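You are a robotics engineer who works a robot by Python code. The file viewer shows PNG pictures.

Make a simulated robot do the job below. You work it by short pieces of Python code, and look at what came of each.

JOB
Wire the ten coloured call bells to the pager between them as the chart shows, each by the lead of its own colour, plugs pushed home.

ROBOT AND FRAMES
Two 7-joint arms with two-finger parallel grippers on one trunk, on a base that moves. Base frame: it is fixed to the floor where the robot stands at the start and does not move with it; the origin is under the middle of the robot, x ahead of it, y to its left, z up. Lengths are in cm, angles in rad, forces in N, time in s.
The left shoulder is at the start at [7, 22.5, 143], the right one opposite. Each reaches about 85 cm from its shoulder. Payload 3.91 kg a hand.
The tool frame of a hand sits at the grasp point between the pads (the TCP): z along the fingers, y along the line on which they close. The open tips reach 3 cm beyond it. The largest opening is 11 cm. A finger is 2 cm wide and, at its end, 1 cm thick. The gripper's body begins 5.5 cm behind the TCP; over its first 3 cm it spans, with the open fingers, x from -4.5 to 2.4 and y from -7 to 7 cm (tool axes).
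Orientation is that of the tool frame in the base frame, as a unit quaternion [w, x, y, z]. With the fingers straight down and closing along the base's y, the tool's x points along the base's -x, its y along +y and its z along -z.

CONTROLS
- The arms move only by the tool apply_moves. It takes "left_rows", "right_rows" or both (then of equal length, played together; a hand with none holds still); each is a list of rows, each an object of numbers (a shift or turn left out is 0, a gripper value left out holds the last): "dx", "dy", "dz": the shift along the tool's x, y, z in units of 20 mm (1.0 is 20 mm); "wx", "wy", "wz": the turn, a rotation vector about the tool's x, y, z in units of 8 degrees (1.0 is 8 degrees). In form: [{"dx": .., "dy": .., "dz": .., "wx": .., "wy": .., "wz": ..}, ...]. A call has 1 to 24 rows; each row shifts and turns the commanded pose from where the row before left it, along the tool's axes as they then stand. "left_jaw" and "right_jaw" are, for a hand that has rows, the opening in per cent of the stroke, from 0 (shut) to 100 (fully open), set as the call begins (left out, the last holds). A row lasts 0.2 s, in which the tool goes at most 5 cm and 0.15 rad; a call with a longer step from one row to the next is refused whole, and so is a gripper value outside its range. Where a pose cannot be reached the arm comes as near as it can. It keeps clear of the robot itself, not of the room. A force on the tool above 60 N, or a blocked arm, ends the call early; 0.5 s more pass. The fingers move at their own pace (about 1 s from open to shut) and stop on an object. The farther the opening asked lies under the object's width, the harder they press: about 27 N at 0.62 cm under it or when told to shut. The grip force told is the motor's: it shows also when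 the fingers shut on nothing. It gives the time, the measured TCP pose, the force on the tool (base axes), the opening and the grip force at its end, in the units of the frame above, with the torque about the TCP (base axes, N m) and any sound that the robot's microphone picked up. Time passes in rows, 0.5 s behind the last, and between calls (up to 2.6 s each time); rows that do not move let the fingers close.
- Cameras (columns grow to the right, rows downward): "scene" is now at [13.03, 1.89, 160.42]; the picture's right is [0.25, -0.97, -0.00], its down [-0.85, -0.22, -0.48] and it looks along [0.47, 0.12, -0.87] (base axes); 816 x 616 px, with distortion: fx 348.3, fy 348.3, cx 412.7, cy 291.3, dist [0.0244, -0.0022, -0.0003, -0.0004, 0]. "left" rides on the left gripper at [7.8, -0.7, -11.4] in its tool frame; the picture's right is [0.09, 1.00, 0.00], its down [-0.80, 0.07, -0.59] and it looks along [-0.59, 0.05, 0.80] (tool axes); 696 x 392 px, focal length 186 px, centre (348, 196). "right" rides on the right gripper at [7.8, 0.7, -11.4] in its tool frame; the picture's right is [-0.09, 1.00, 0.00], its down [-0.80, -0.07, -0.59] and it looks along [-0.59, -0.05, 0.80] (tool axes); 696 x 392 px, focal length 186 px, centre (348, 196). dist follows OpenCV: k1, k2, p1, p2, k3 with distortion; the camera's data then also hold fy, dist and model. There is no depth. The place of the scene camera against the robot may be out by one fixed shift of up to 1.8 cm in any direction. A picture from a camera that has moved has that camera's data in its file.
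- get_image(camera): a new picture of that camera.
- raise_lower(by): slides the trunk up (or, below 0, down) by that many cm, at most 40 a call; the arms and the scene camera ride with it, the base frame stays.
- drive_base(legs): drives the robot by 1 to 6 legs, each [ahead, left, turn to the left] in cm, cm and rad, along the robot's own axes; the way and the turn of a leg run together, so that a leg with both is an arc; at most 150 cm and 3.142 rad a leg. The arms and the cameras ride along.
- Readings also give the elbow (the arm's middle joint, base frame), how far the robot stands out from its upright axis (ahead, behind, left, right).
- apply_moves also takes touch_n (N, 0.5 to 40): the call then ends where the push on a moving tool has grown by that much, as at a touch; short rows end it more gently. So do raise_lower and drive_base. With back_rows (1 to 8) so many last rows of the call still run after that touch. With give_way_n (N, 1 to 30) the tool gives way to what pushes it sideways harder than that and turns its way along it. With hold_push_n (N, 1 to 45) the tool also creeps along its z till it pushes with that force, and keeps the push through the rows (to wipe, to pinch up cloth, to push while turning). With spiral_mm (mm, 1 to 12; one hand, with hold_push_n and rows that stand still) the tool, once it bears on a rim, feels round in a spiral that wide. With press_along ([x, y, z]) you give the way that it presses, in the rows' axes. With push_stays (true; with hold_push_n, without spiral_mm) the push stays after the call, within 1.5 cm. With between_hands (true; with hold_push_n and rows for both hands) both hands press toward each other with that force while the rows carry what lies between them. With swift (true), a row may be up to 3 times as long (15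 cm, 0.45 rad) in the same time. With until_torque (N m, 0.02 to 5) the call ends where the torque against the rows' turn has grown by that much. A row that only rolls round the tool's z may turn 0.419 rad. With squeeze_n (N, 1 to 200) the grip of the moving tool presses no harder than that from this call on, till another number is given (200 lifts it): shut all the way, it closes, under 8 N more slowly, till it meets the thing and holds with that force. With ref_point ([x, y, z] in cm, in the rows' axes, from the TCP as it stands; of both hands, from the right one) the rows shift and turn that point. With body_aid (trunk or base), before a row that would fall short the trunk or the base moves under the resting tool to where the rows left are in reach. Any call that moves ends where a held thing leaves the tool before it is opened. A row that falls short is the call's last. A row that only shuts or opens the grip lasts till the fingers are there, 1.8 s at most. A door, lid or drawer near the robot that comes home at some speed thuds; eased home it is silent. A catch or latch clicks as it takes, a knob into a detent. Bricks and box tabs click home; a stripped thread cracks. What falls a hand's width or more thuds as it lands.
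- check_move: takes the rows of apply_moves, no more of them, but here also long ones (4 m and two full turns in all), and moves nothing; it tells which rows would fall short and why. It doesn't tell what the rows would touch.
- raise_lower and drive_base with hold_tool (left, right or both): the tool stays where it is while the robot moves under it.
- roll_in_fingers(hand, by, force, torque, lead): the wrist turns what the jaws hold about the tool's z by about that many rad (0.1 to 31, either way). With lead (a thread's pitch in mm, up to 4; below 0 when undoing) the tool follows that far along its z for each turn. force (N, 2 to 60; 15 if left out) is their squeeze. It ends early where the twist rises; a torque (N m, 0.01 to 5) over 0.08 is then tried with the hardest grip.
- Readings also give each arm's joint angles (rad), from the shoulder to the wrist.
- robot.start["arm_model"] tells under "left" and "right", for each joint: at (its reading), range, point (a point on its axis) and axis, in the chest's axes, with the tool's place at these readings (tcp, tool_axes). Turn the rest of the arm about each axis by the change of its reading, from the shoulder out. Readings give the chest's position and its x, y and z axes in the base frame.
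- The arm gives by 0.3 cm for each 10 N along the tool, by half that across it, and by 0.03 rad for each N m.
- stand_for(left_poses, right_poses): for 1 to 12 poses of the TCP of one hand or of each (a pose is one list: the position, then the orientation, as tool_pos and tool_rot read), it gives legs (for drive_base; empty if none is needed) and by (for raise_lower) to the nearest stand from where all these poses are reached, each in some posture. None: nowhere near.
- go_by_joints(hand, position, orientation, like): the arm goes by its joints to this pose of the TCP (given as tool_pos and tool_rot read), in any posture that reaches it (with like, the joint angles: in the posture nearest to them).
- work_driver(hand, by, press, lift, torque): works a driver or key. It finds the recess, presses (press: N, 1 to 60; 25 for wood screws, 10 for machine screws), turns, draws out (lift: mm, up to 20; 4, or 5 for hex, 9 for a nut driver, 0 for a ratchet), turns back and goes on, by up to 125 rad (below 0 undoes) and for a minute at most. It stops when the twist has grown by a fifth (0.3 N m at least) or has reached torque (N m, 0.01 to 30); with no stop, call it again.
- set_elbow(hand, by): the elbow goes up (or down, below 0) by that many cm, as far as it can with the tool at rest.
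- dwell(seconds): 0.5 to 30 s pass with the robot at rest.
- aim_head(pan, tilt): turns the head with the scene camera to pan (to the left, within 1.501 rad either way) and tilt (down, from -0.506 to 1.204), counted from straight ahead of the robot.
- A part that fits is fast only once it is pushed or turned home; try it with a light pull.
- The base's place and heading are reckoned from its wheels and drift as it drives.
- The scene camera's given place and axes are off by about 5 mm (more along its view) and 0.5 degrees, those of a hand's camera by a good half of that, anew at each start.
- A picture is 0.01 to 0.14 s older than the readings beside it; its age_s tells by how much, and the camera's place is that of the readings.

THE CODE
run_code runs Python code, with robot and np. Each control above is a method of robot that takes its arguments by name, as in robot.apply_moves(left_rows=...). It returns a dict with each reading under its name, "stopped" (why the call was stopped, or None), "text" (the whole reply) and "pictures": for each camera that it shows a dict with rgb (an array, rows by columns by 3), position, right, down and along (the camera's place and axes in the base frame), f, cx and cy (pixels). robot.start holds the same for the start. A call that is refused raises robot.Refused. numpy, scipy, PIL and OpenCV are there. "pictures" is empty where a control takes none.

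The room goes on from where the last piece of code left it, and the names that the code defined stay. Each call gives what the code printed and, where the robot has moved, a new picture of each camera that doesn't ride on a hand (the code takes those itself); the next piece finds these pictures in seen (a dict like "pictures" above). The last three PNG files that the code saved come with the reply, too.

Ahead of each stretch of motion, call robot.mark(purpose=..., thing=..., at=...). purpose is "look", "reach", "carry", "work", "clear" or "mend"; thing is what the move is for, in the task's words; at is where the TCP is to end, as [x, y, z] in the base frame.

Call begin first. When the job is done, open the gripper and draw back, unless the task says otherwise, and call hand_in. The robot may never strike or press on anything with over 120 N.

Request:
begin()

```text
The code runs in /workdir/runs/start0.
time_s: 0.0
left_tool_pos: [48.46, 25.24, 114.51]
left_tool_rot: [0.0, 0.0, 1.0, 0.0]
left_contact_force: [0.1, -0.1, -0.5]
left_moment: [-0.02, 0.03, 0.02]
left_width: 11.0
left_gripper_force: 0.0
left_joint angles: [1.648, 0.901, -1.731, 1.737, -1.463, 0.028, 2.405]
left_elbow: [27.02, 44.86, 144.26]
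right_tool_pos: [47.86, -50.36, 106.63]
right_tool_rot: [-0.002, 0.0, 1.0, 0.0]
right_contact_force: [0.1, -0.4, 0.3]
right_moment: [-0.01, -0.01, -0.01]
right_width: 10.99
right_gripper_force: 0.1
right_joint angles: [0.349, 0.251, 0.529, 1.459, 0.098, -1.883, -0.672]
right_elbow: [18.25, -30.85, 116.66]
trunk travel left (down, up): [-92.5, 1.5]
robot x, y, heading: [0.31, 0.01, -0.001]
stands out: [53.8, 26.5, 51.9, 57.4]
chest position: [0.56, -0.07, 143.02]
chest axes: [[1.0, 0.0, -0.004], [0.0, 1.0, 0.0003], [0.004, -0.0003, 1.0]]
head pan, tilt: [0.258, 1.061]
at 0 s; pictures: scene
```

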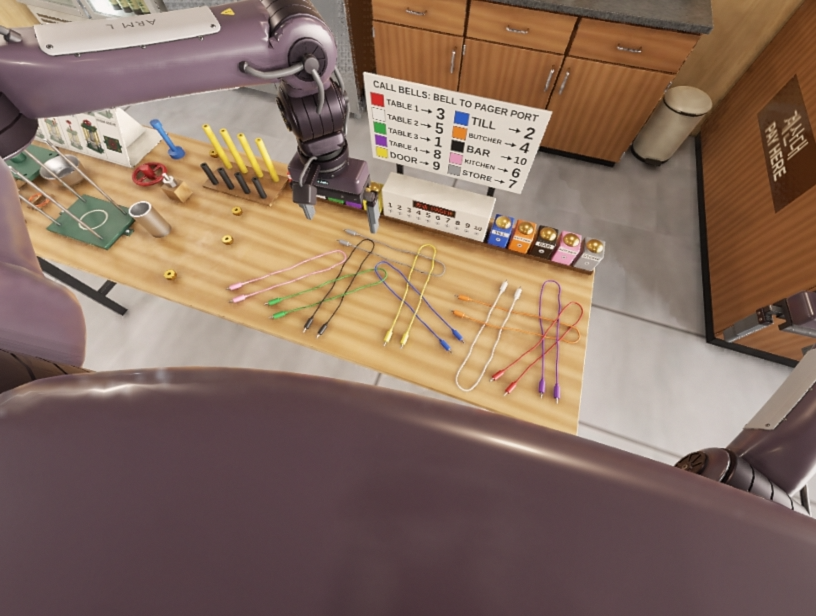

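```python
import numpy as np, cv2, os
from PIL import Image
print(os.getcwd())
print(robot.start.keys())
print(robot.start['arm_model'])
sc = robot.get_image(camera='scene')
print(sc.keys()); print(sc['text'])
p = sc['pictures']['scene']
print({k:v for k,v in p.items() if k!='rgb'})
im = p['rgb']
Image.fromarray(im).save('s0.png')
crop = cv2.resize(im[60:420,200:620],None,fx=3.5,fy=3.5,interpolation=cv2.INTER_CUBIC)
Image.fromarray(crop).save('s0c.png')
l = robot.get_image(camera='left'); r = robot.get_image(camera='right')
print({k:v for k,v in l['pictures']['left'].items() if k!='rgb'})
Image.fromarray(cv2.resize(l['pictures']['left']['rgb'],None,fx=2,fy=2,interpolation=cv2.INTER_CUBIC)).save('l0.png')
Image.fromarray(cv2.resize(r['pictures']['right']['rgb'],None,fx=2,fy=2,interpolation=cv2.INTER_CUBIC)).save('r0.png')
```

```text
/workdir/runs/start0
dict_keys(['stopped', 'text', 'time_s', 'left_tool_pos', 'left_tool_rot', 'left_contact_force', 'left_moment', 'left_width', 'left_gripper_force', 'left_joint angles', 'left_elbow', 'right_tool_pos', 'right_tool_rot', 'right_contact_force', 'right_moment', 'right_width', 'right_gripper_force', 'right_joint angles', 'right_elbow', 'trunk travel left (down, up)', 'robot x, y, heading', 'stands out', 'chest position', 'chest axes', 'head pan, tilt', 'pictures', 'arm_model'])
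{'left': {'at': [1.64724, 0.89989, -1.73102, 1.73643, -1.46171, 0.02793, 2.40506], 'range': [[-1.15192, 2.96706], [-0.40143, 2.56563], [-2.56563, 2.56563], [0.03491, 2.51327], [-1.46608, 1.46608], [-2.00713, 2.00713], [-3.00197, 3.00197]], 'point': [[6.42, 15.54, 0.04], [6.42, 22.54, 0.04], [12.0, 29.59, 0.49], [26.58, 44.81, 1.34], [47.18, 25.22, -1.55], [47.39, 25.36, -9.05], [47.43, 25.36, -14.55]], 'axis': [[0.0, -1.0, 0.0003], [-0.0803, 0.0003, 0.9968], [-0.6196, -0.7833, -0.0497], [-0.0453, 0.099, -0.9941], [-0.7403, -0.6715, -0.0331], [-0.6717, 0.7408, -0.0051], [-0.0073, 0.0003, 1.0]], 'slides': [False, False, False, False, False, False, False], 'tcp': [47.52, 25.36, -28.05], 'tool_axes': [[-1.0, 0.0, -0.0073], [0.0, 1.0, -0.0003], [0.0073, -0.0003, -1.0]]}, 'right': {'at': [0.34959, 0.2508, 0.52936, 1.45892, 0.09687, -1.88408, -0.67213], 'range': [[-1.15192, 2.96706], [-0.40143, 2.56563], [-2.56563, 2.56563], [0.03491, 2.51327], [-1.46608, 1.46608], [-2.00713, 2.00713], [-3.00197, 3.00197]], 'point': [[6.42, -15.46, 0.05], [6.42, -22.46, 0.05], [9.44, -24.7, -8.13], [18.02, -30.89, -26.38], [41.28, -45.92, -19.37], [46.85, -50.36, -17.02], [46.89, -50.37, -22.52]], 'axis': [[0.0, -1.0, 0.0003], [-0.9381, -0.0001, -0.3463], [0.3354, -0.2485, -0.9087], [-0.548, -0.8361, 0.0263], [0.2477, -0.1923, -0.9495], [-0.6227, -0.7824, -0.004], [0.007, -0.0004, -1.0]], 'slides': [False, False, False, False, False, False, False], 'tcp': [46.98, -50.37, -36.02], 'tool_axes': [[-1.0, 0.0001, -0.007], [0.0001, 1.0, -0.0004], [0.007, -0.0004, -1.0]]}}
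dict_keys(['stopped', 'text', 'taken', 'pictures'])
taken
{'position': array([ 13.03,   1.89, 160.42]), 'right': array([ 0.2548, -0.967 , -0.0013]), 'down': array([-0.8459, -0.2222, -0.4848]), 'along': array([ 0.4685,  0.1246, -0.8746]), 'f': 348.3, 'cx': 412.7, 'cy': 291.3, 'fy': 348.3, 'dist': array([ 0.0244, -0.0022, -0.0003, -0.0004,  0.    ]), 'model': 'radial', 'age_s': 0.035}
{'position': array([ 40.65,  24.61, 125.74]), 'right': array([-8.720e-02,  9.962e-01,  3.000e-04]), 'down': array([0.8005, 0.0698, 0.5954]), 'along': array([ 0.5931,  0.0522, -0.8035]), 'f': 186.3, 'cx': 348.0, 'cy': 196.0, 'age_s': 0.038}
at 0 s; pictures: s0c.png, l0.png, r0.png
```

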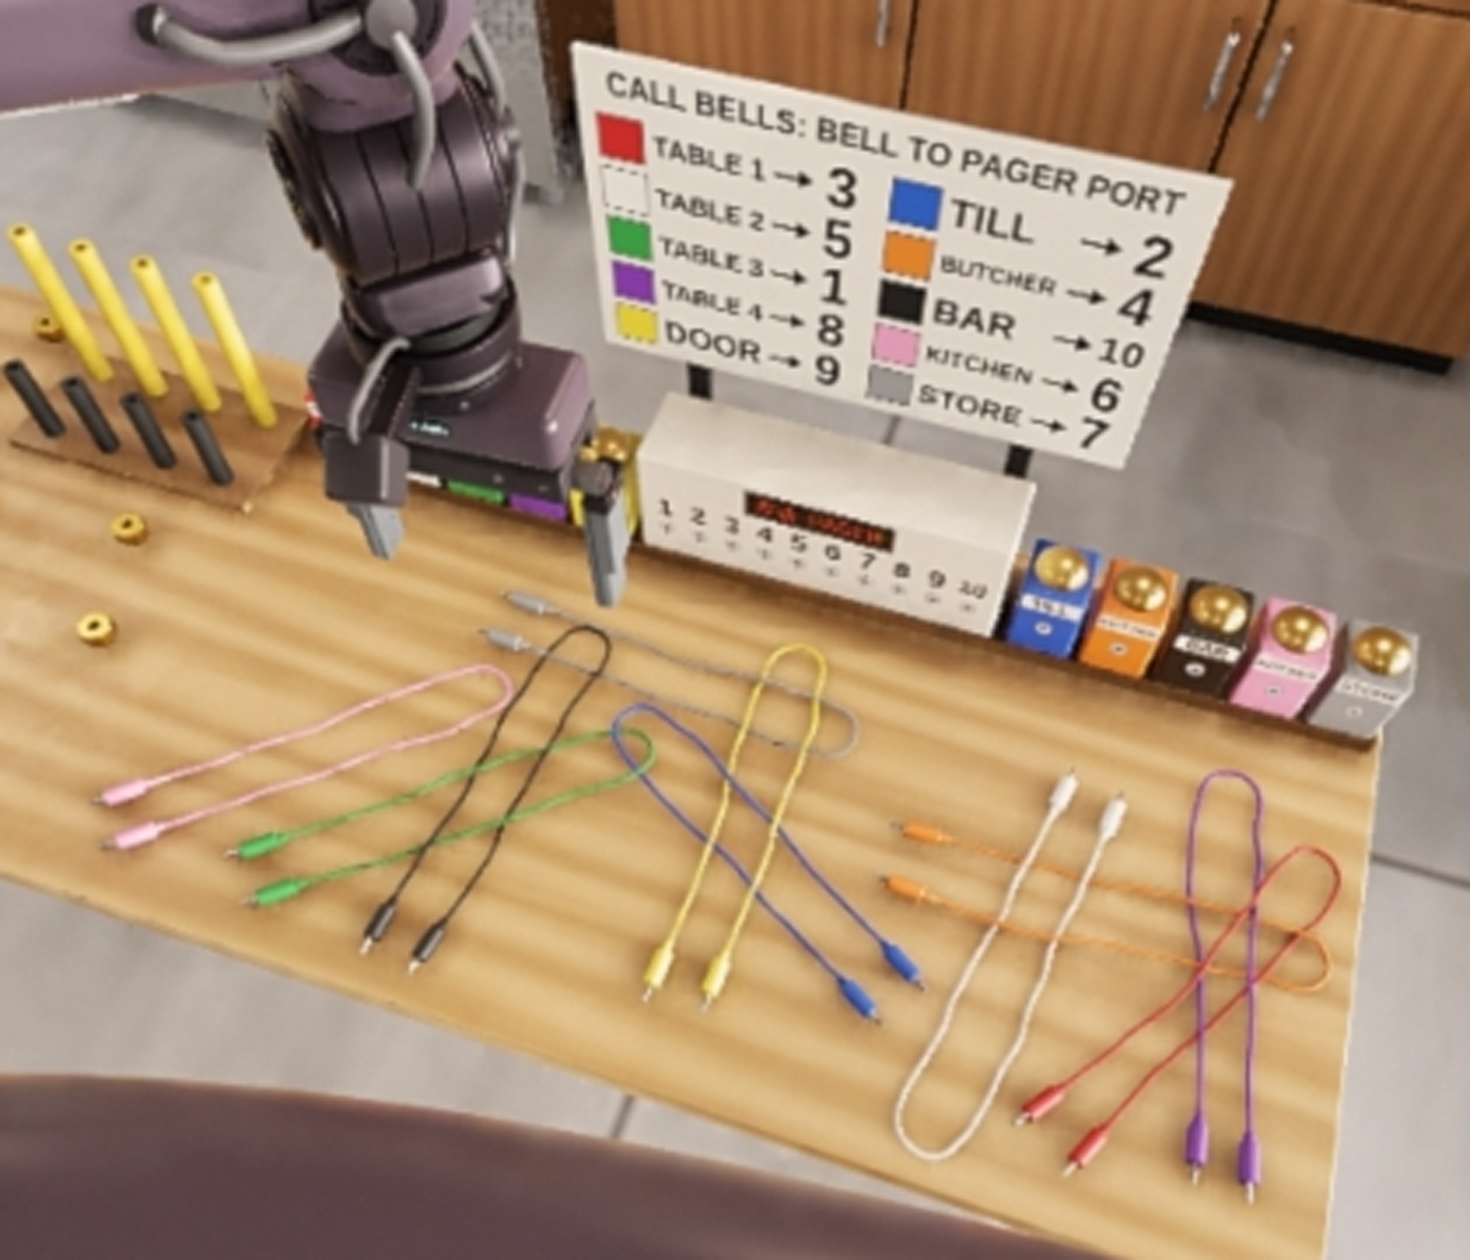

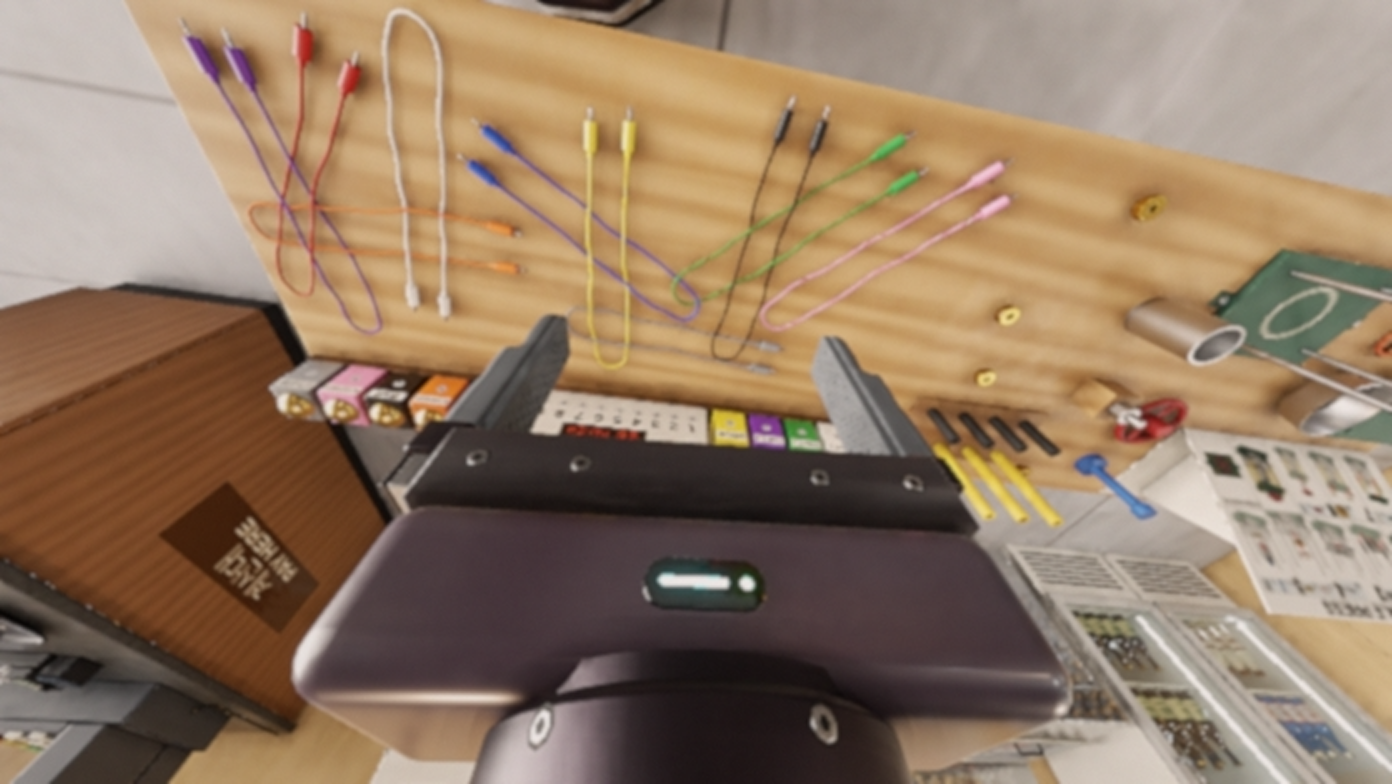

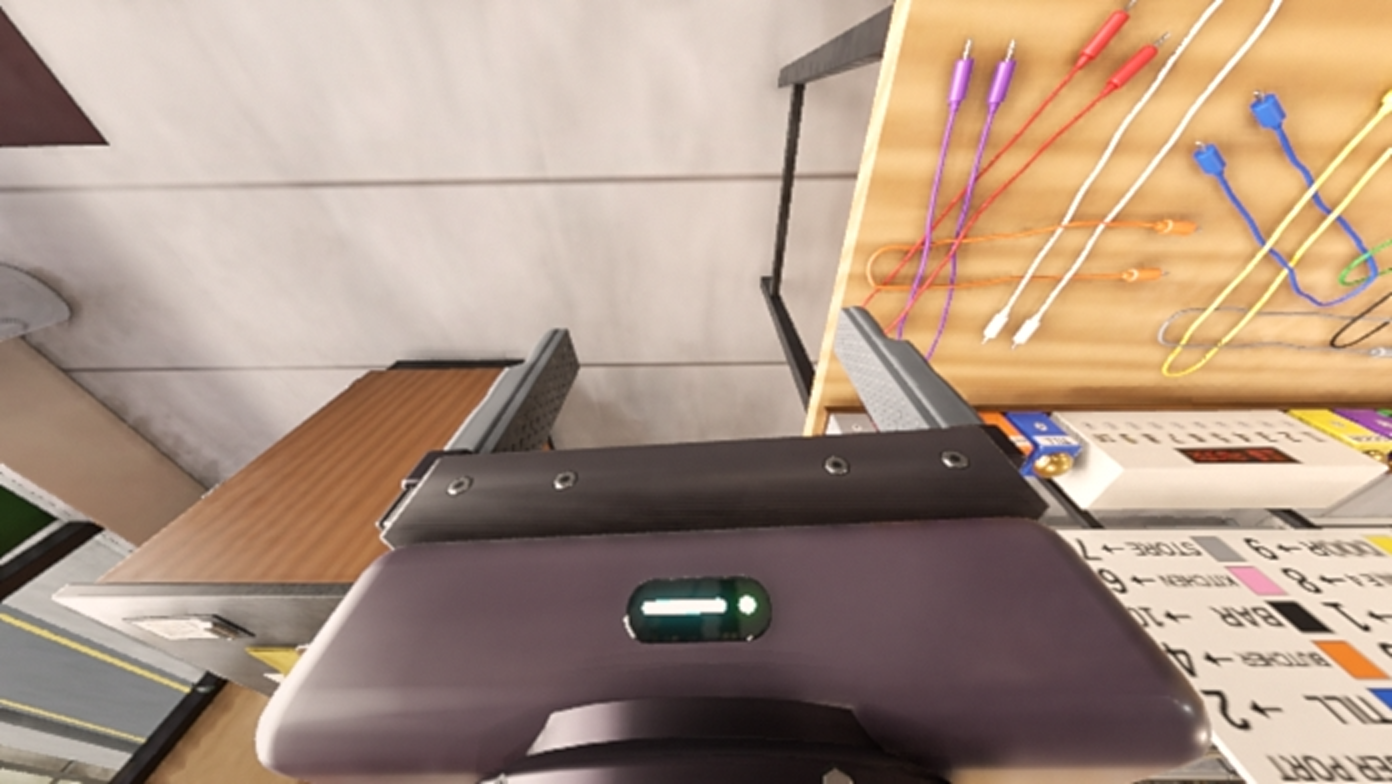

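```python
from scipy.spatial.transform import Rotation as Rot
P0 = {'scene':sc['pictures']['scene'],'left':l['pictures']['left'],'right':r['pictures']['right']}
def ray(p,u,v):
    if 'dist' in p and p['dist'] is not None:
        K=np.array([[p['f'],0,p['cx']],[0,p.get('fy',p['f']),p['cy']],[0,0,1]])
        x,y=cv2.undistortPoints(np.array([[[u,v]]],float),K,np.array(p['dist'],float))[0,0]
    else:
        x,y=(u-p['cx'])/p['f'],(v-p['cy'])/p['f']
    d=x*np.array(p['right'])+y*np.array(p['down'])+np.array(p['along'])
    return np.array(p['position'],float), d/np.linalg.norm(d)
def proj(p,X):
    X=np.atleast_2d(X)-np.array(p['position'])
    c=np.stack([X@p['right'],X@p['down'],X@p['along']],1)
    x=c[:,0]/c[:,2]; y=c[:,1]/c[:,2]
    if 'dist' in p and p['dist'] is not None:
        k1,k2,p1,p2,k3=p['dist']; r2=x*x+y*y; rad=1+k1*r2+k2*r2*r2+k3*r2**3
        x,y=x*rad+2*p1*x*y+p2*(r2+2*x*x), y*rad+p1*(r2+2*y*y)+2*p2*x*y
    o=np.stack([p['cx']+p['f']*x,p['cy']+p.get('fy',p['f'])*y],1)
    return o if len(o)>1 else o[0]
def onz(p,u,v,z):
    o,d=ray(p,u,v); return o+d*(z-o[2])/d[2]
def tri(obs):
    A=np.zeros((3,3));b=np.zeros(3); rs=[]
    for p,u,v in obs:
        o,d=ray(p,u,v); M=np.eye(3)-np.outer(d,d); A+=M;b+=M@o; rs.append((o,M))
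    X=np.linalg.solve(A,b)
    return X,[round(float(np.linalg.norm(M@(X-o))),2) for o,M in rs]
def zoom(p,u0,v0,u1,v1,s,name,grid=10,marks=None):
    im=p['rgb'] if isinstance(p,dict) else p
    u0=max(0,int(u0));v0=max(0,int(v0));u1=min(im.shape[1],int(u1));v1=min(im.shape[0],int(v1))
    c=cv2.resize(im[v0:v1,u0:u1],None,fx=s,fy=s,interpolation=cv2.INTER_CUBIC).copy()
    if grid:
        for u in range((u0//grid+1)*grid,u1,grid):
            x=int((u-u0+0.5)*s); cv2.line(c,(x,0),(x,8),(0,255,255),1); cv2.putText(c,str(u),(x-12,20),0,0.38,(0,0,255),1)
        for v in range((v0//grid+1)*grid,v1,grid):
            y=int((v-v0+0.5)*s); cv2.line(c,(0,y),(8,y),(0,255,255),1); cv2.putText(c,str(v),(10,y+4),0,0.38,(0,0,255),1)
    if marks is not None:
        for m in np.atleast_2d(marks):
            x=int((m[0]-u0+0.5)*s);y=int((m[1]-v0+0.5)*s)
            cv2.drawMarker(c,(x,y),(0,255,0),cv2.MARKER_CROSS,9,1)
    if name: Image.fromarray(c).save(name)
    return c
S,L,R=P0['scene'],P0['left'],P0['right']
def s_(x,y): return (S,200+x/3.5-0.5,60+y/3.5-0.5)
def l_(x,y): return (L,x/2-0.5,y/2-0.5)
def r_(x,y): return (R,x/2-0.5,y/2-0.5)
pts={'purple1':[s_(1248,1160),l_(203,58),r_(960,80)],'purple2':[s_(1197,1143),l_(239,67),r_(1001,80)],
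'red1':[s_(1087,1148),l_(302,47),r_(1102,38)],'red2':[s_(1042,1103),l_(349,77),r_(1132,67)],
'white1':[s_(1112,818),l_(412,294),r_(995,325)],'white2':[s_(1063,794),l_(445,304),r_(1027,330)],
'or1':[s_(921,831),l_(503,268),r_(1143,274)],'or2':[s_(906,887),l_(500,229),r_(1176,227)],
'blue1':[s_(901,963),l_(482,172),r_(1210,160)],'blue2':[s_(858,999),l_(495,138),r_(1267,111)],
'y1':[s_(715,977),l_(590,136)],'y2':[s_(657,969),l_(628,135)],
'pink1':[s_(124,793),l_(994,207)],'pink2':[s_(136,835),l_(986,174)],
'till':[s_(1043,628),r_(1041,427)]}
for k,o in pts.items():
    X,e=tri(o); print(k,X.round(2),e, tri(o[1:])[0].round(2) if len(o)>2 else '')
zoom(S,370,160,620,290,6,'a.png')
zoom(R,400,190,696,270,5,'b.png')
```

```text
purple1 [ 40.16 -26.17  75.06] [0.82, 0.29, 0.86] [ 39.77 -26.16  74.68]
purple2 [ 40.47 -22.7   75.25] [0.71, 0.28, 0.86] [ 40.14 -22.69  74.94]
red1 [ 38.31 -15.42  75.27] [0.58, 0.28, 0.74] [ 38.03 -15.37  75.02]
red2 [ 40.45 -11.87  75.34] [0.75, 0.31, 0.73] [ 40.1  -11.73  75.01]
white1 [ 64.6  -14.05  75.09] [0.82, 0.4, 0.43] [ 64.31 -13.96  74.79]
white2 [65.67 -9.88 75.21] [0.89, 0.44, 0.48] [65.37 -9.69 74.88]
or1 [59.32  0.13 75.65] [0.79, 0.19, 0.6] [5.901e+01 7.000e-02 7.538e+01]
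or2 [54.35  0.55 75.49] [0.78, 0.26, 0.59] [54.05  0.68 75.18]
blue1 [48.16 -0.24 75.43] [0.79, 0.33, 0.57] [ 4.784e+01 -6.000e-02  7.510e+01]
blue2 [44.6   2.15 75.5 ] [0.74, 0.24, 0.62] [44.27  2.26 75.18]
y1 [43.68 12.82 76.36] [0.46, 0.46] 
y2 [43.15 17.04 76.68] [0.4, 0.4] 
pink1 [45.96 59.49 79.03] [0.36, 0.36] 
pink2 [42.88 56.72 79.17] [0.38, 0.38] 
till [78.44 -5.77 79.83] [0.49, 0.49]
at 0 s; pictures: a.png, b.png
```

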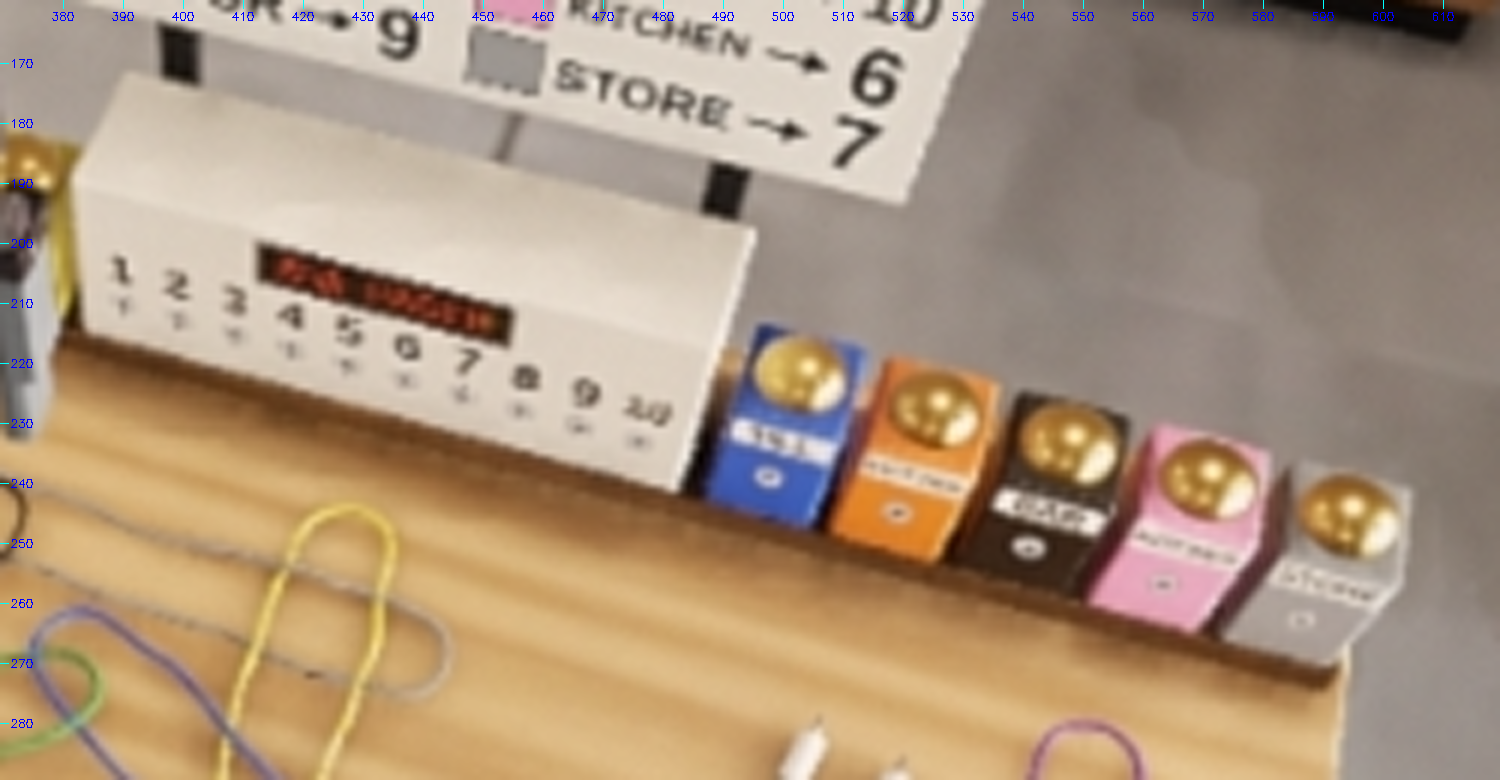

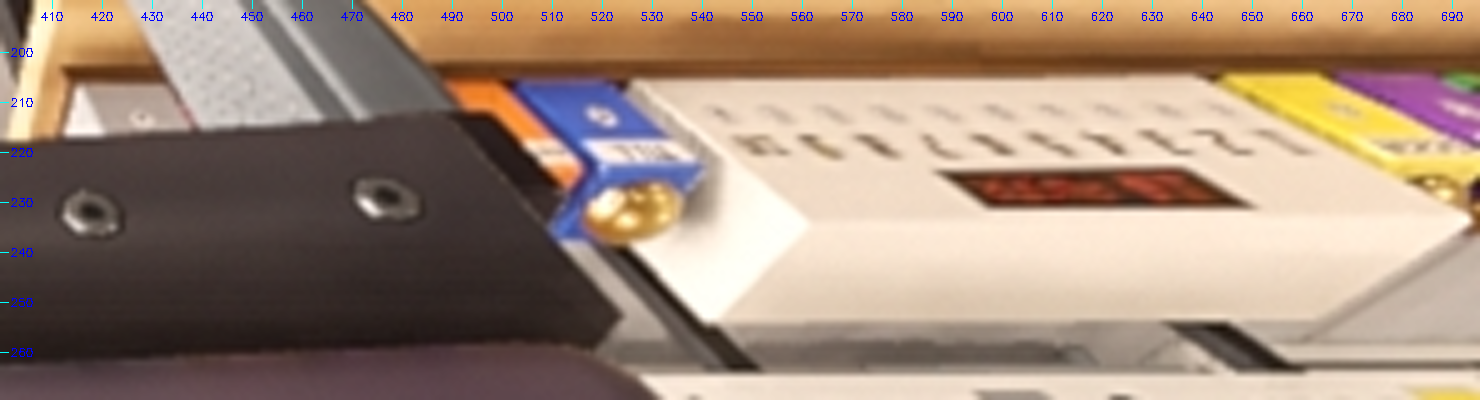

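```python
def topdown(p,z,x0=28,x1=92,y0=-36,y1=68,s=14,name=None,grid=True):
    ys=y1-(np.arange(int((y1-y0)*s))+0.5)/s; xs=x1-(np.arange(int((x1-x0)*s))+0.5)/s
    Y,X=np.meshgrid(ys,xs)
    uv=proj(p,np.stack([X.ravel(),Y.ravel(),np.full(X.size,z)],1)).astype(np.float32)
    o=cv2.remap(p['rgb'],uv[:,0].reshape(X.shape),uv[:,1].reshape(X.shape),cv2.INTER_CUBIC)
    if grid:
        st=5 if s<30 else 1
        for y in range(int(np.ceil(y0/st))*st,int(y1),st):
            c=int((y1-y)*s); cv2.line(o,(c,0),(c,8),(0,0,255),1); cv2.putText(o,str(y),(c-8,20),0,0.4,(0,0,255),1)
        for x in range(int(np.ceil(x0/st))*st,int(x1),st):
            c=int((x1-x)*s); cv2.line(o,(0,c),(8,c),(0,0,255),1); cv2.putText(o,str(x),(10,c+4),0,0.4,(0,0,255),1)
    if name: Image.fromarray(o).save(name)
    return o
topdown(S,75.1,name='a.png'); topdown(L,75.1,name='b.png')
def s6(x,y): return (S,370+x/6-0.5,160+y/6-0.5)
def r5(x,y): return (R,400+x/5-0.5,190+y/5-0.5)
for k,o in {'p10':[s6(638,441),r5(722,113)],'p1':[s6(123,306),r5(1225,107)],'topR':[s6(716,352),r5(808,222)],'topL':[s6(72,180),r5(1472,215)],'backR':[s6(756,231),r5(712,322)],
  'botR':[s6(678,492),r5(630,80)],'botL':[s6(84,331),r5(1205,76)],'store':[s6(1300,620),r5(141,119)],'till':[s6(768,477),r5(600,114)],'dome':[s6(800,373),r5(632,211)]}.items():
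    print(k,*[np.round(a,2) for a in tri(o)])
zoom(R,420,0,696,200,5,'c.png')
```

```text
p10 [78.79  0.61 79.89] [0.61 0.61]
p1 [80.39 26.97 80.23] [0.61 0.61]
topR [78.53 -1.78 87.55] [0.43 0.43]
topL [80.76 29.12 87.82] [0.61 0.61]
backR [86.13 -2.43 87.64] [0.43 0.43]
botR [78.77 -1.91 76.75] [0.59 0.59]
botL [80.59 29.26 77.54] [0.58 0.58]
store [ 76.94 -30.64  79.14] [0.48 0.48]
till [78.44 -5.78 79.67] [0.58 0.58]
dome [81.4  -5.93 83.98] [0.51 0.51]
at 0 s; pictures: a.png, b.png, c.png
```

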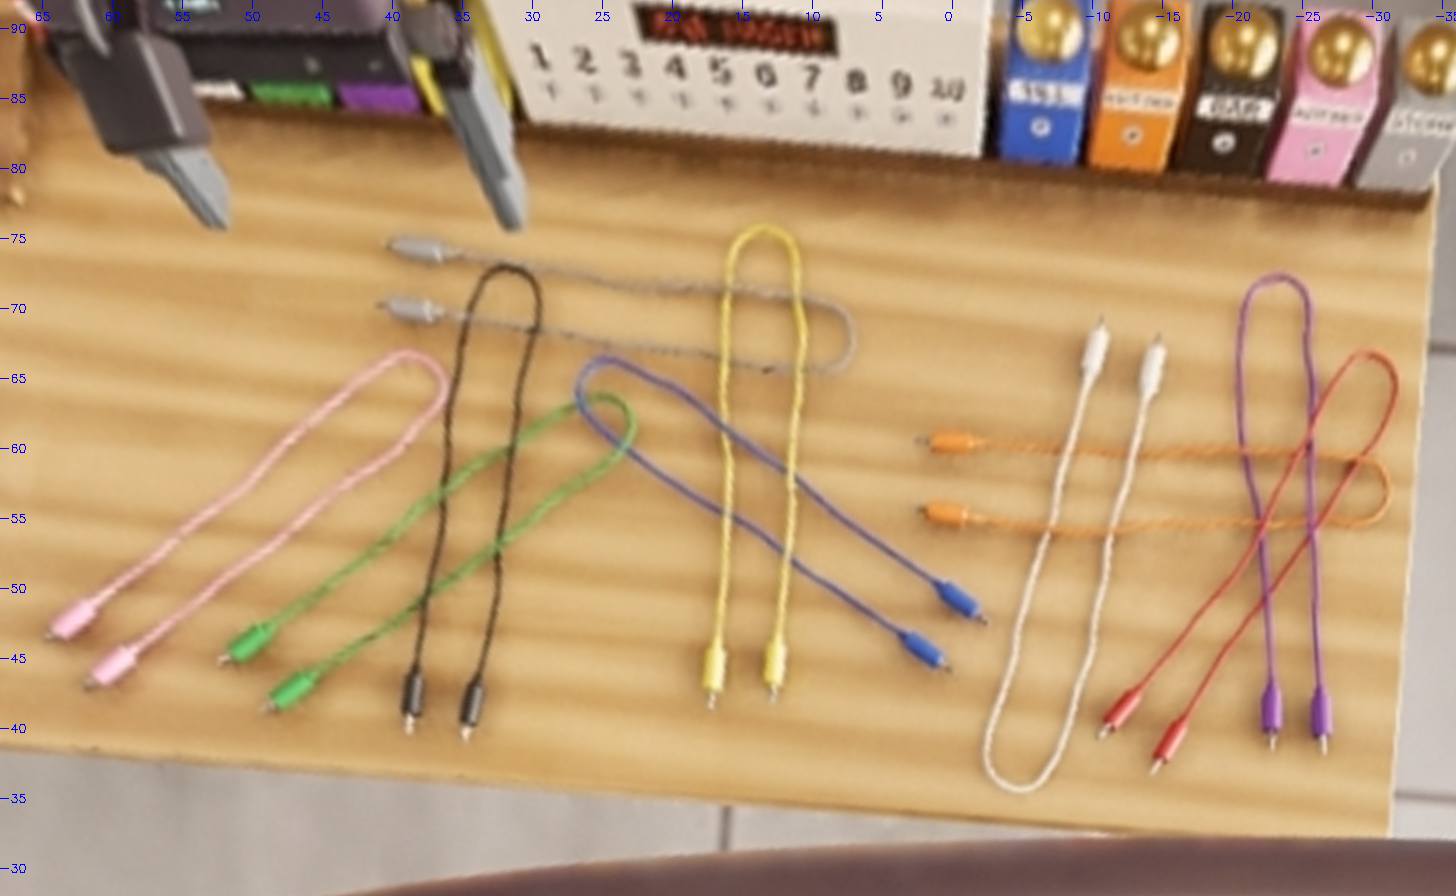

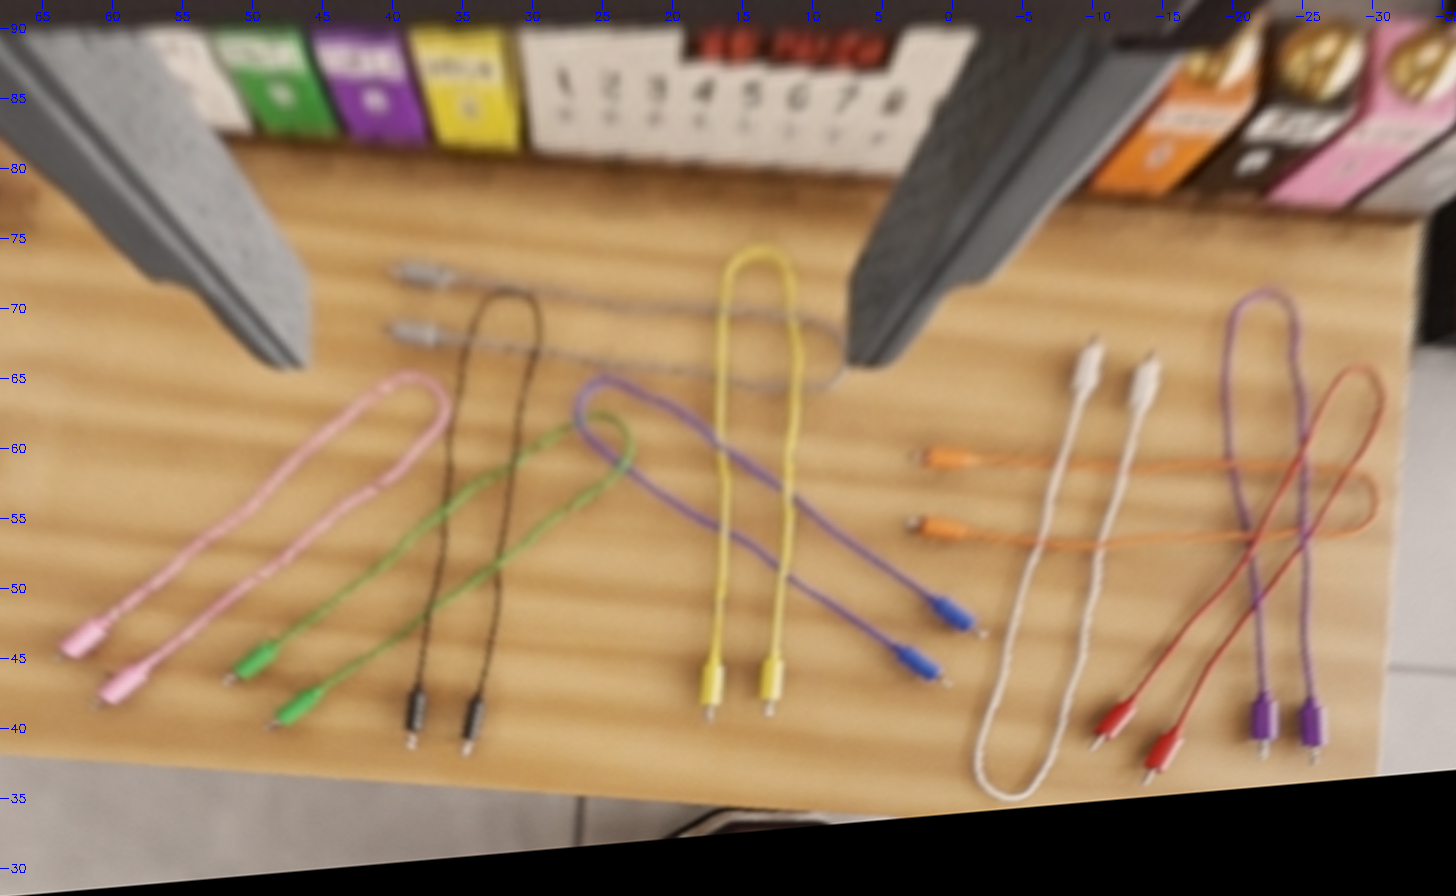

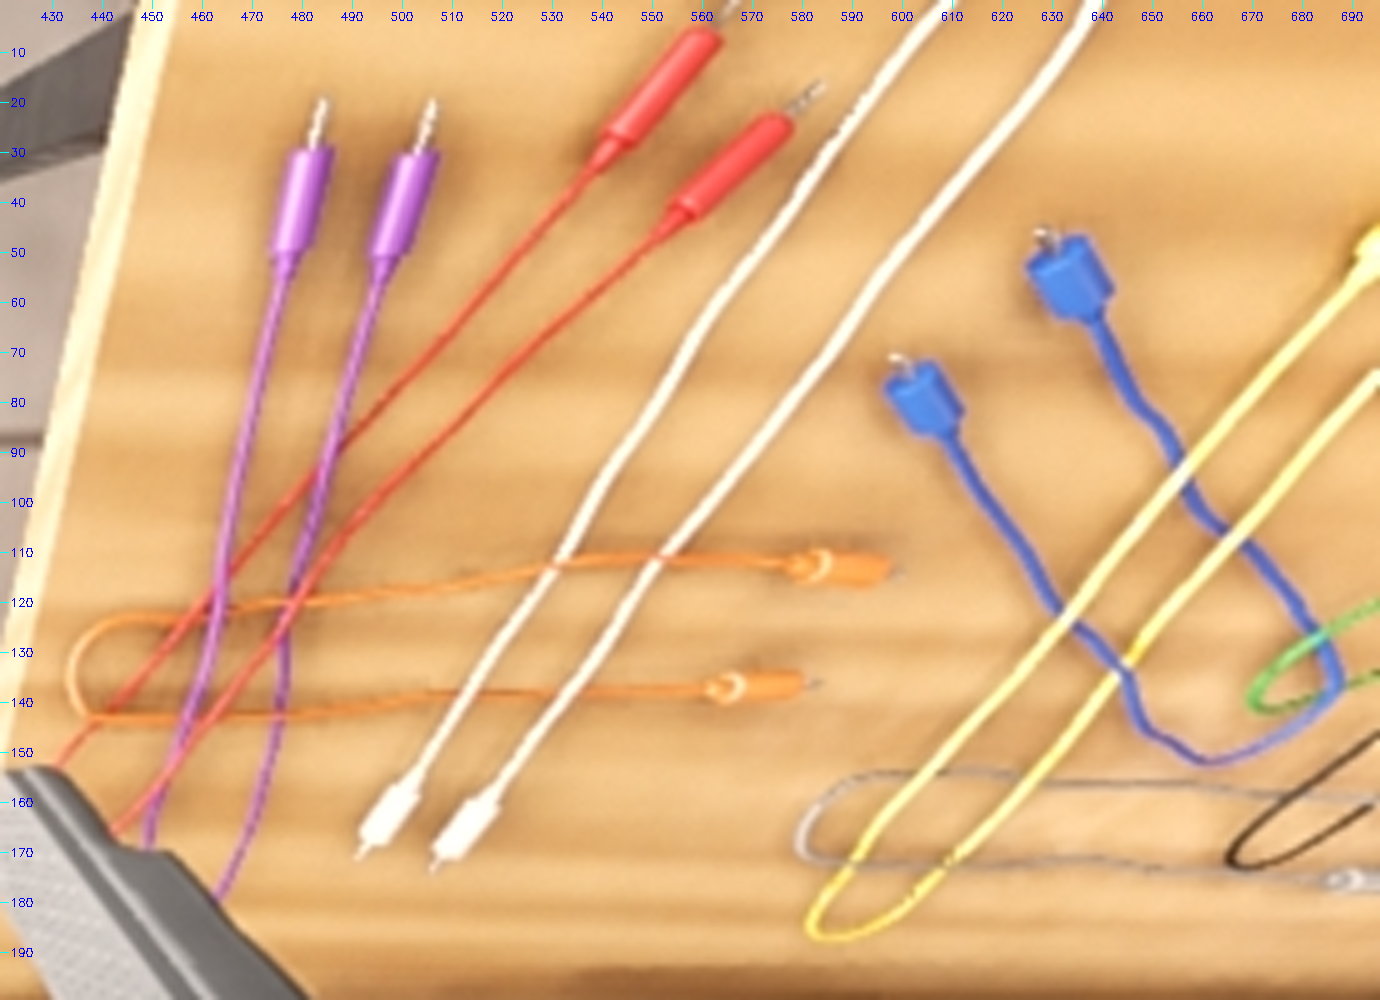

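```python
import time
AM=robot.start['arm_model']
def rotm(a,t):
    K=np.array([[0,-a[2],a[1]],[a[2],0,-a[0]],[-a[1],a[0],0]]); return np.eye(3)+np.sin(t)*K+(1-np.cos(t))*K@K
MOD={}
for h in AM:
    m=AM[h]; ax=np.array(m['axis']); ax/=np.linalg.norm(ax,axis=1)[:,None]
    MOD[h]=dict(at=np.array(m['at']),rng=np.array(m['range']),pt=np.array(m['point']),ax=ax,tcp=np.array(m['tcp']),R=Rot.from_matrix(np.array(m['tool_axes']).T).as_matrix())
def fk(h,q):
    m=MOD[h]; Rc=np.eye(3); t=np.zeros(3); P=[];A=[]
    for i in range(7):
        p=Rc@m['pt'][i]+t; a=Rc@m['ax'][i]; P.append(p);A.append(a)
        Ri=rotm(a,q[i]-m['at'][i]); Rc=Ri@Rc; t=Ri@(t-p)+p
    return Rc@m['tcp']+t, Rc@m['R'], np.array(P), np.array(A)
def ik(h,pos,Rt,q0,iters=60,marg=0.03,center=0.0):
    m=MOD[h]; q=np.array(q0,float); lo=m['rng'][:,0]+marg; hi=m['rng'][:,1]-marg
    for it in range(iters):
        p,Rc,P,A=fk(h,q)
        e=np.r_[pos-p, 20*Rot.from_matrix(Rt@Rc.T).as_rotvec()]
        if np.linalg.norm(e)<0.02 and (center==0 or it>6): break
        J=np.vstack([np.cross(A,p-P).T,20*A.T])
        free=np.ones(7,bool)
        for _ in range(3):
            Jf=J*free
            Ji=Jf.T@np.linalg.inv(Jf@Jf.T+0.5*np.eye(6))
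            dq=Ji@e
            if center:
                z=(q-(lo+hi)/2)/((hi-lo)/2)
                dq+=(np.eye(7)-Ji@Jf)@(-center*z**5*free)
            bad=((q<=lo+1e-6)&(dq<0))|((q>=hi-1e-6)&(dq>0))
            if not (bad&free).any(): break
            free&=~bad
        n=np.abs(dq).max()
        if n>0.3: dq*=0.3/n
        q=np.clip(q+dq,lo,hi)
    return q,np.linalg.norm(e)
def toolR(yaw,tilt):
    # plug points along yaw (deg); fingers lean forward by tilt (deg); camera on the cable's side
    R0=np.diag([-1.,1,-1])
    return Rot.from_euler('z',yaw,degrees=True).as_matrix()@Rot.from_euler('y',-tilt,degrees=True).as_matrix()@R0
print(toolR(0,18).round(2))
for h in ['left','right']:
    p,Rc,P,A=fk(h,np.zeros(7)); print(h,p.round(1),Rc.round(2),P.round(1),A.round(2),sep='\n')
rng=np.random.default_rng(0)
def sols(h,pos,Rt,n=12):
    out=[]
    for i in range(n):
        q0=rng.uniform(MOD[h]['rng'][:,0],MOD[h]['rng'][:,1])*0.8
        q,e=ik(h,pos,Rt,q0,center=0.2)
        if e<0.1: out.append(q)
    return out
t=time.time()
ch=np.array([5,13,122.])
for h,pos,yaw in [('left',[77,33,82.4],-3),('left',[43,15,77.6],180),('right',[76,0,82.4],-3),('right',[40,-22,77.6],180)]:
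    print(h,pos,yaw)
    for q in sols(h,np.array(pos)-ch,toolR(yaw,18)): print('  ',q.round(2),(fk(h,q)[2][3]+ch).round(0))
print(time.time()-t)
```

```text
[[-0.95  0.    0.31]
 [ 0.    1.    0.  ]
 [-0.31  0.   -0.95]]
left
[  6.7  22.5 -85. ]
[[-1.  0.  0.]
 [ 0.  1. -0.]
 [-0. -0. -1.]]
[[  6.4  15.5   0. ]
 [  6.4  22.5   0. ]
 [  6.5  22.5  -9. ]
 [  8.5  22.5 -30. ]
 [  6.7  22.5 -58.5]
 [  6.7  22.5 -66. ]
 [  6.7  22.5 -71.5]]
[[ 0. -1.  0.]
 [ 1.  0.  0.]
 [-0.  0.  1.]
 [-0. -1.  0.]
 [ 1. -0.  0.]
 [-0. -1.  0.]
 [-0.  0.  1.]]
right
[  6.8 -22.5 -85. ]
[[-1.  0.  0.]
 [ 0.  1. -0.]
 [-0. -0. -1.]]
[[  6.4 -15.5   0. ]
 [  6.4 -22.5   0.1]
 [  6.5 -22.5  -9. ]
 [  8.5 -22.5 -29.9]
 [  6.7 -22.5 -58.4]
 [  6.7 -22.5 -65.9]
 [  6.7 -22.5 -71.4]]
[[ 0. -1.  0.]
 [-1.  0. -0.]
 [ 0. -0. -1.]
 [-0. -1.  0.]
 [-1.  0. -0.]
 [-0. -1.  0.]
 [ 0. -0. -1.]]
left [77, 33, 82.4] -3
   [ 1.38  0.04 -2.13  0.28 -0.88  0.34  2.03] [ 41.  35. 115.]
   [ 1.11 -0.21  0.56  0.36  0.82 -0.84 -1.01] [ 39.  30. 110.]
   [ 0.85 -0.04 -0.    0.69  0.06 -1.22 -0.08] [ 35.  34. 104.]
   [ 1.06 -0.21  0.46  0.42  0.78 -0.92 -0.93] [ 38.  30. 109.]
   [ 0.98  0.12 -0.32  0.52 -0.65 -1.05  0.72] [ 37.  39. 107.]
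   [ 1.2  -0.18  0.79  0.22  0.9  -0.65 -1.15] [ 40.  31. 113.]
   [ 1.17  0.13 -0.71  0.28 -0.87 -0.73  1.07] [ 40.  38. 112.]
left [43, 15, 77.6] 180
   [ 1.55  0.07 -2.23  1.44 -0.97  0.38 -0.19] [ 41.  36. 120.]
right [76, 0, 82.4] -3
   [ 1.19  0.02 -0.9   0.29 -0.91 -0.7   1.4 ] [ 40.  -9. 112.]
   [ 0.91  0.01 -0.34  0.63 -0.47 -1.17  0.76] [ 36.  -9. 105.]
   [ 1.13  0.05 -0.74  0.38 -0.85 -0.84  1.29] [ 39.  -9. 111.]
   [ 1.37 -0.09 -2.13  0.27 -0.93  0.27  2.22] [ 40.  -5. 115.]
   [ 0.83 -0.11 -0.17  0.71  0.09 -1.24  0.17] [ 35.  -6. 103.]
   [ 0.84 -0.05 -0.23  0.7  -0.17 -1.23  0.44] [ 35.  -7. 104.]
   [ 1.17  0.03 -0.84  0.33 -0.89 -0.75  1.36] [ 40.  -9. 112.]
   [ 1.38 -0.28  2.01  0.34  0.88  0.33 -1.81] [ 40.  -3. 116.]
right [40, -22, 77.6] 180
   [ 1.15  1.07 -1.65  1.6  -1.39 -0.06 -1.05] [ 26. -35. 115.]
   [ 1.57 -0.34  2.24  1.69  0.98  0.24  0.26] [ 40.  -1. 121.]
   [ 1.34  1.05 -1.92  1.62 -1.3   0.03 -1.01] [ 27. -35. 118.]
1.7480387687683105
at 0 s; pictures: none, as the robot has not moved
```

```python
def feas(h,pos,Rt,seeds,marg=0.12):
    for q0 in seeds:
        q,e=ik(h,pos,Rt,q0,iters=40,marg=marg)
        if e<0.1 and q[3]>0.35: return q
    return None
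def seeds_for(yaw):
    out=[]
    for b in ([0.8,0.1,0,0.9,0,-1.3,0],[1.1,0.5,-0.9,1.0,-0.9,-0.8,1.1],[1.5,0.5,-1.8,1.2,-1.2,0,2.1]):
        for k in (0,-1):
            j=b[6]+np.radians(yaw)+2*np.pi*k
            if abs(j)<3.6: out.append(np.array(b[:6]+[np.clip(j,-2.8,2.8)]))
    return out
t=time.time()
for bx,cz in [(8,123),(8,118),(12,128),(12,123),(12,118),(16,128),(16,123)]:
    ch=np.array([bx+0.3,0,cz])
    s=f'bx {bx} cz {cz}: '
    for name,x,z,yaw in [('ins',77,82.4,-3),('pick180',42,77.6,180),('pick140',43,77.6,140),('pick90',70,77.6,90)]:
        ok=[y for y in range(-30,80,5) if feas('left',np.array([x,y,z])-ch,toolR(yaw,18),seeds_for(yaw)) is not None]
        s+=f'{name} {ok[0] if ok else None}..{ok[-1] if ok else None} ({len(ok)}) '
    print(s)
print(time.time()-t)
def quat(Rm):
    x,y,z,w=Rot.from_matrix(Rm).as_quat(); return [float(w),float(x),float(y),float(z)]
def Rq(q): return Rot.from_quat([q[1],q[2],q[3],q[0]]).as_matrix()
o=robot.stand_for(left_poses=[[77,18,82.4]+quat(toolR(-3,18)),[79,51,82.4]+quat(toolR(-3,18)),[43,17,77.6]+quat(toolR(180,18))],right_poses=[[76,-12,82.4]+quat(toolR(-3,18)),[54,0,77.6]+quat(toolR(90,18))])
print(o['text'])
```

```text
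bx 8 cz 123: ins 0..45 (10) pick180 -10..70 (17) pick140 -5..75 (17) pick90 10..50 (9) 
bx 8 cz 118: ins 0..50 (11) pick180 -10..70 (17) pick140 -5..75 (17) pick90 5..55 (11) 
bx 12 cz 128: ins -5..50 (12) pick180 -10..70 (17) pick140 -10..75 (18) pick90 5..50 (10) 
bx 12 cz 123: ins -5..50 (12) pick180 -10..70 (17) pick140 -5..75 (17) pick90 0..55 (12) 
bx 12 cz 118: ins -5..55 (13) pick180 -15..75 (19) pick140 -5..75 (17) pick90 0..60 (13) 
bx 16 cz 128: ins -5..55 (13) pick180 -10..70 (17) pick140 -10..75 (18) pick90 0..60 (13) 
bx 16 cz 123: ins -10..60 (15) pick180 -15..75 (19) pick140 -5..75 (17) pick90 0..60 (13) 
31.377150535583496
legs: [[30.0, 7.5, 0.0]]
by: -10.0
at 0 s; pictures: scene
```

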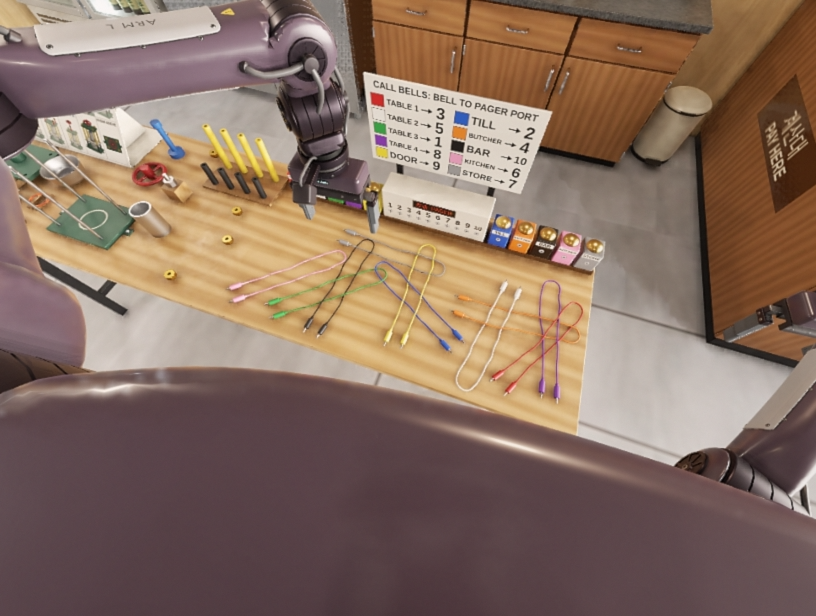

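```python
for n,(p,u,v) in {'legfront':r_(790,78),'legback':r_(770,282),'leftleg1':(S,125,311),'leftleg2':(S,45,268)}.items():
    print(n,onz(p,u,v,1).round(1))
for z in (15,25,35): print('base',z,onz(*l_(600,24),z).round(1),onz(*l_(655,3),z).round(1),onz(*l_(520,5),z).round(1))
for x,y in [(900,0),(812,430),]: print('edge',onz(*r_(x,y),74.5).round(1))
zoom(L,200,0,420,70,6,'a.png')
print(robot.stand_for(left_poses=[[77,18,82.4]+quat(toolR(-3,18))])['text'])
print(robot.stand_for(right_poses=[[76,-12,82.4]+quat(toolR(-3,18))])['text'])
```

```text
legfront [ 34.2 -26.7   1. ]
legback [ 83.9 -30.1   1. ]
leftleg1 [ 50.9 160.9   1. ]
leftleg2 [ 62.5 216.9   1. ]
base 15 [26.6  2.7 15. ] [22.4 14.3 15. ] [ 25.2 -13.8  15. ]
base 25 [27.9  4.6 25. ] [24.1 15.2 25. ] [ 26.6 -10.3  25. ]
base 35 [29.1  6.6 35. ] [25.7 16.1 35. ] [28.  -6.9 35. ]
edge [ 33.7 -32.6  74.5]
edge [ 80.5 -35.3  74.5]
legs: [[22.5, 0.0, 0.0]]
by: -10.0
legs: [[22.5, 7.5, 0.0]]
by: -10.0
at 0 s; pictures: scene, a.png
```

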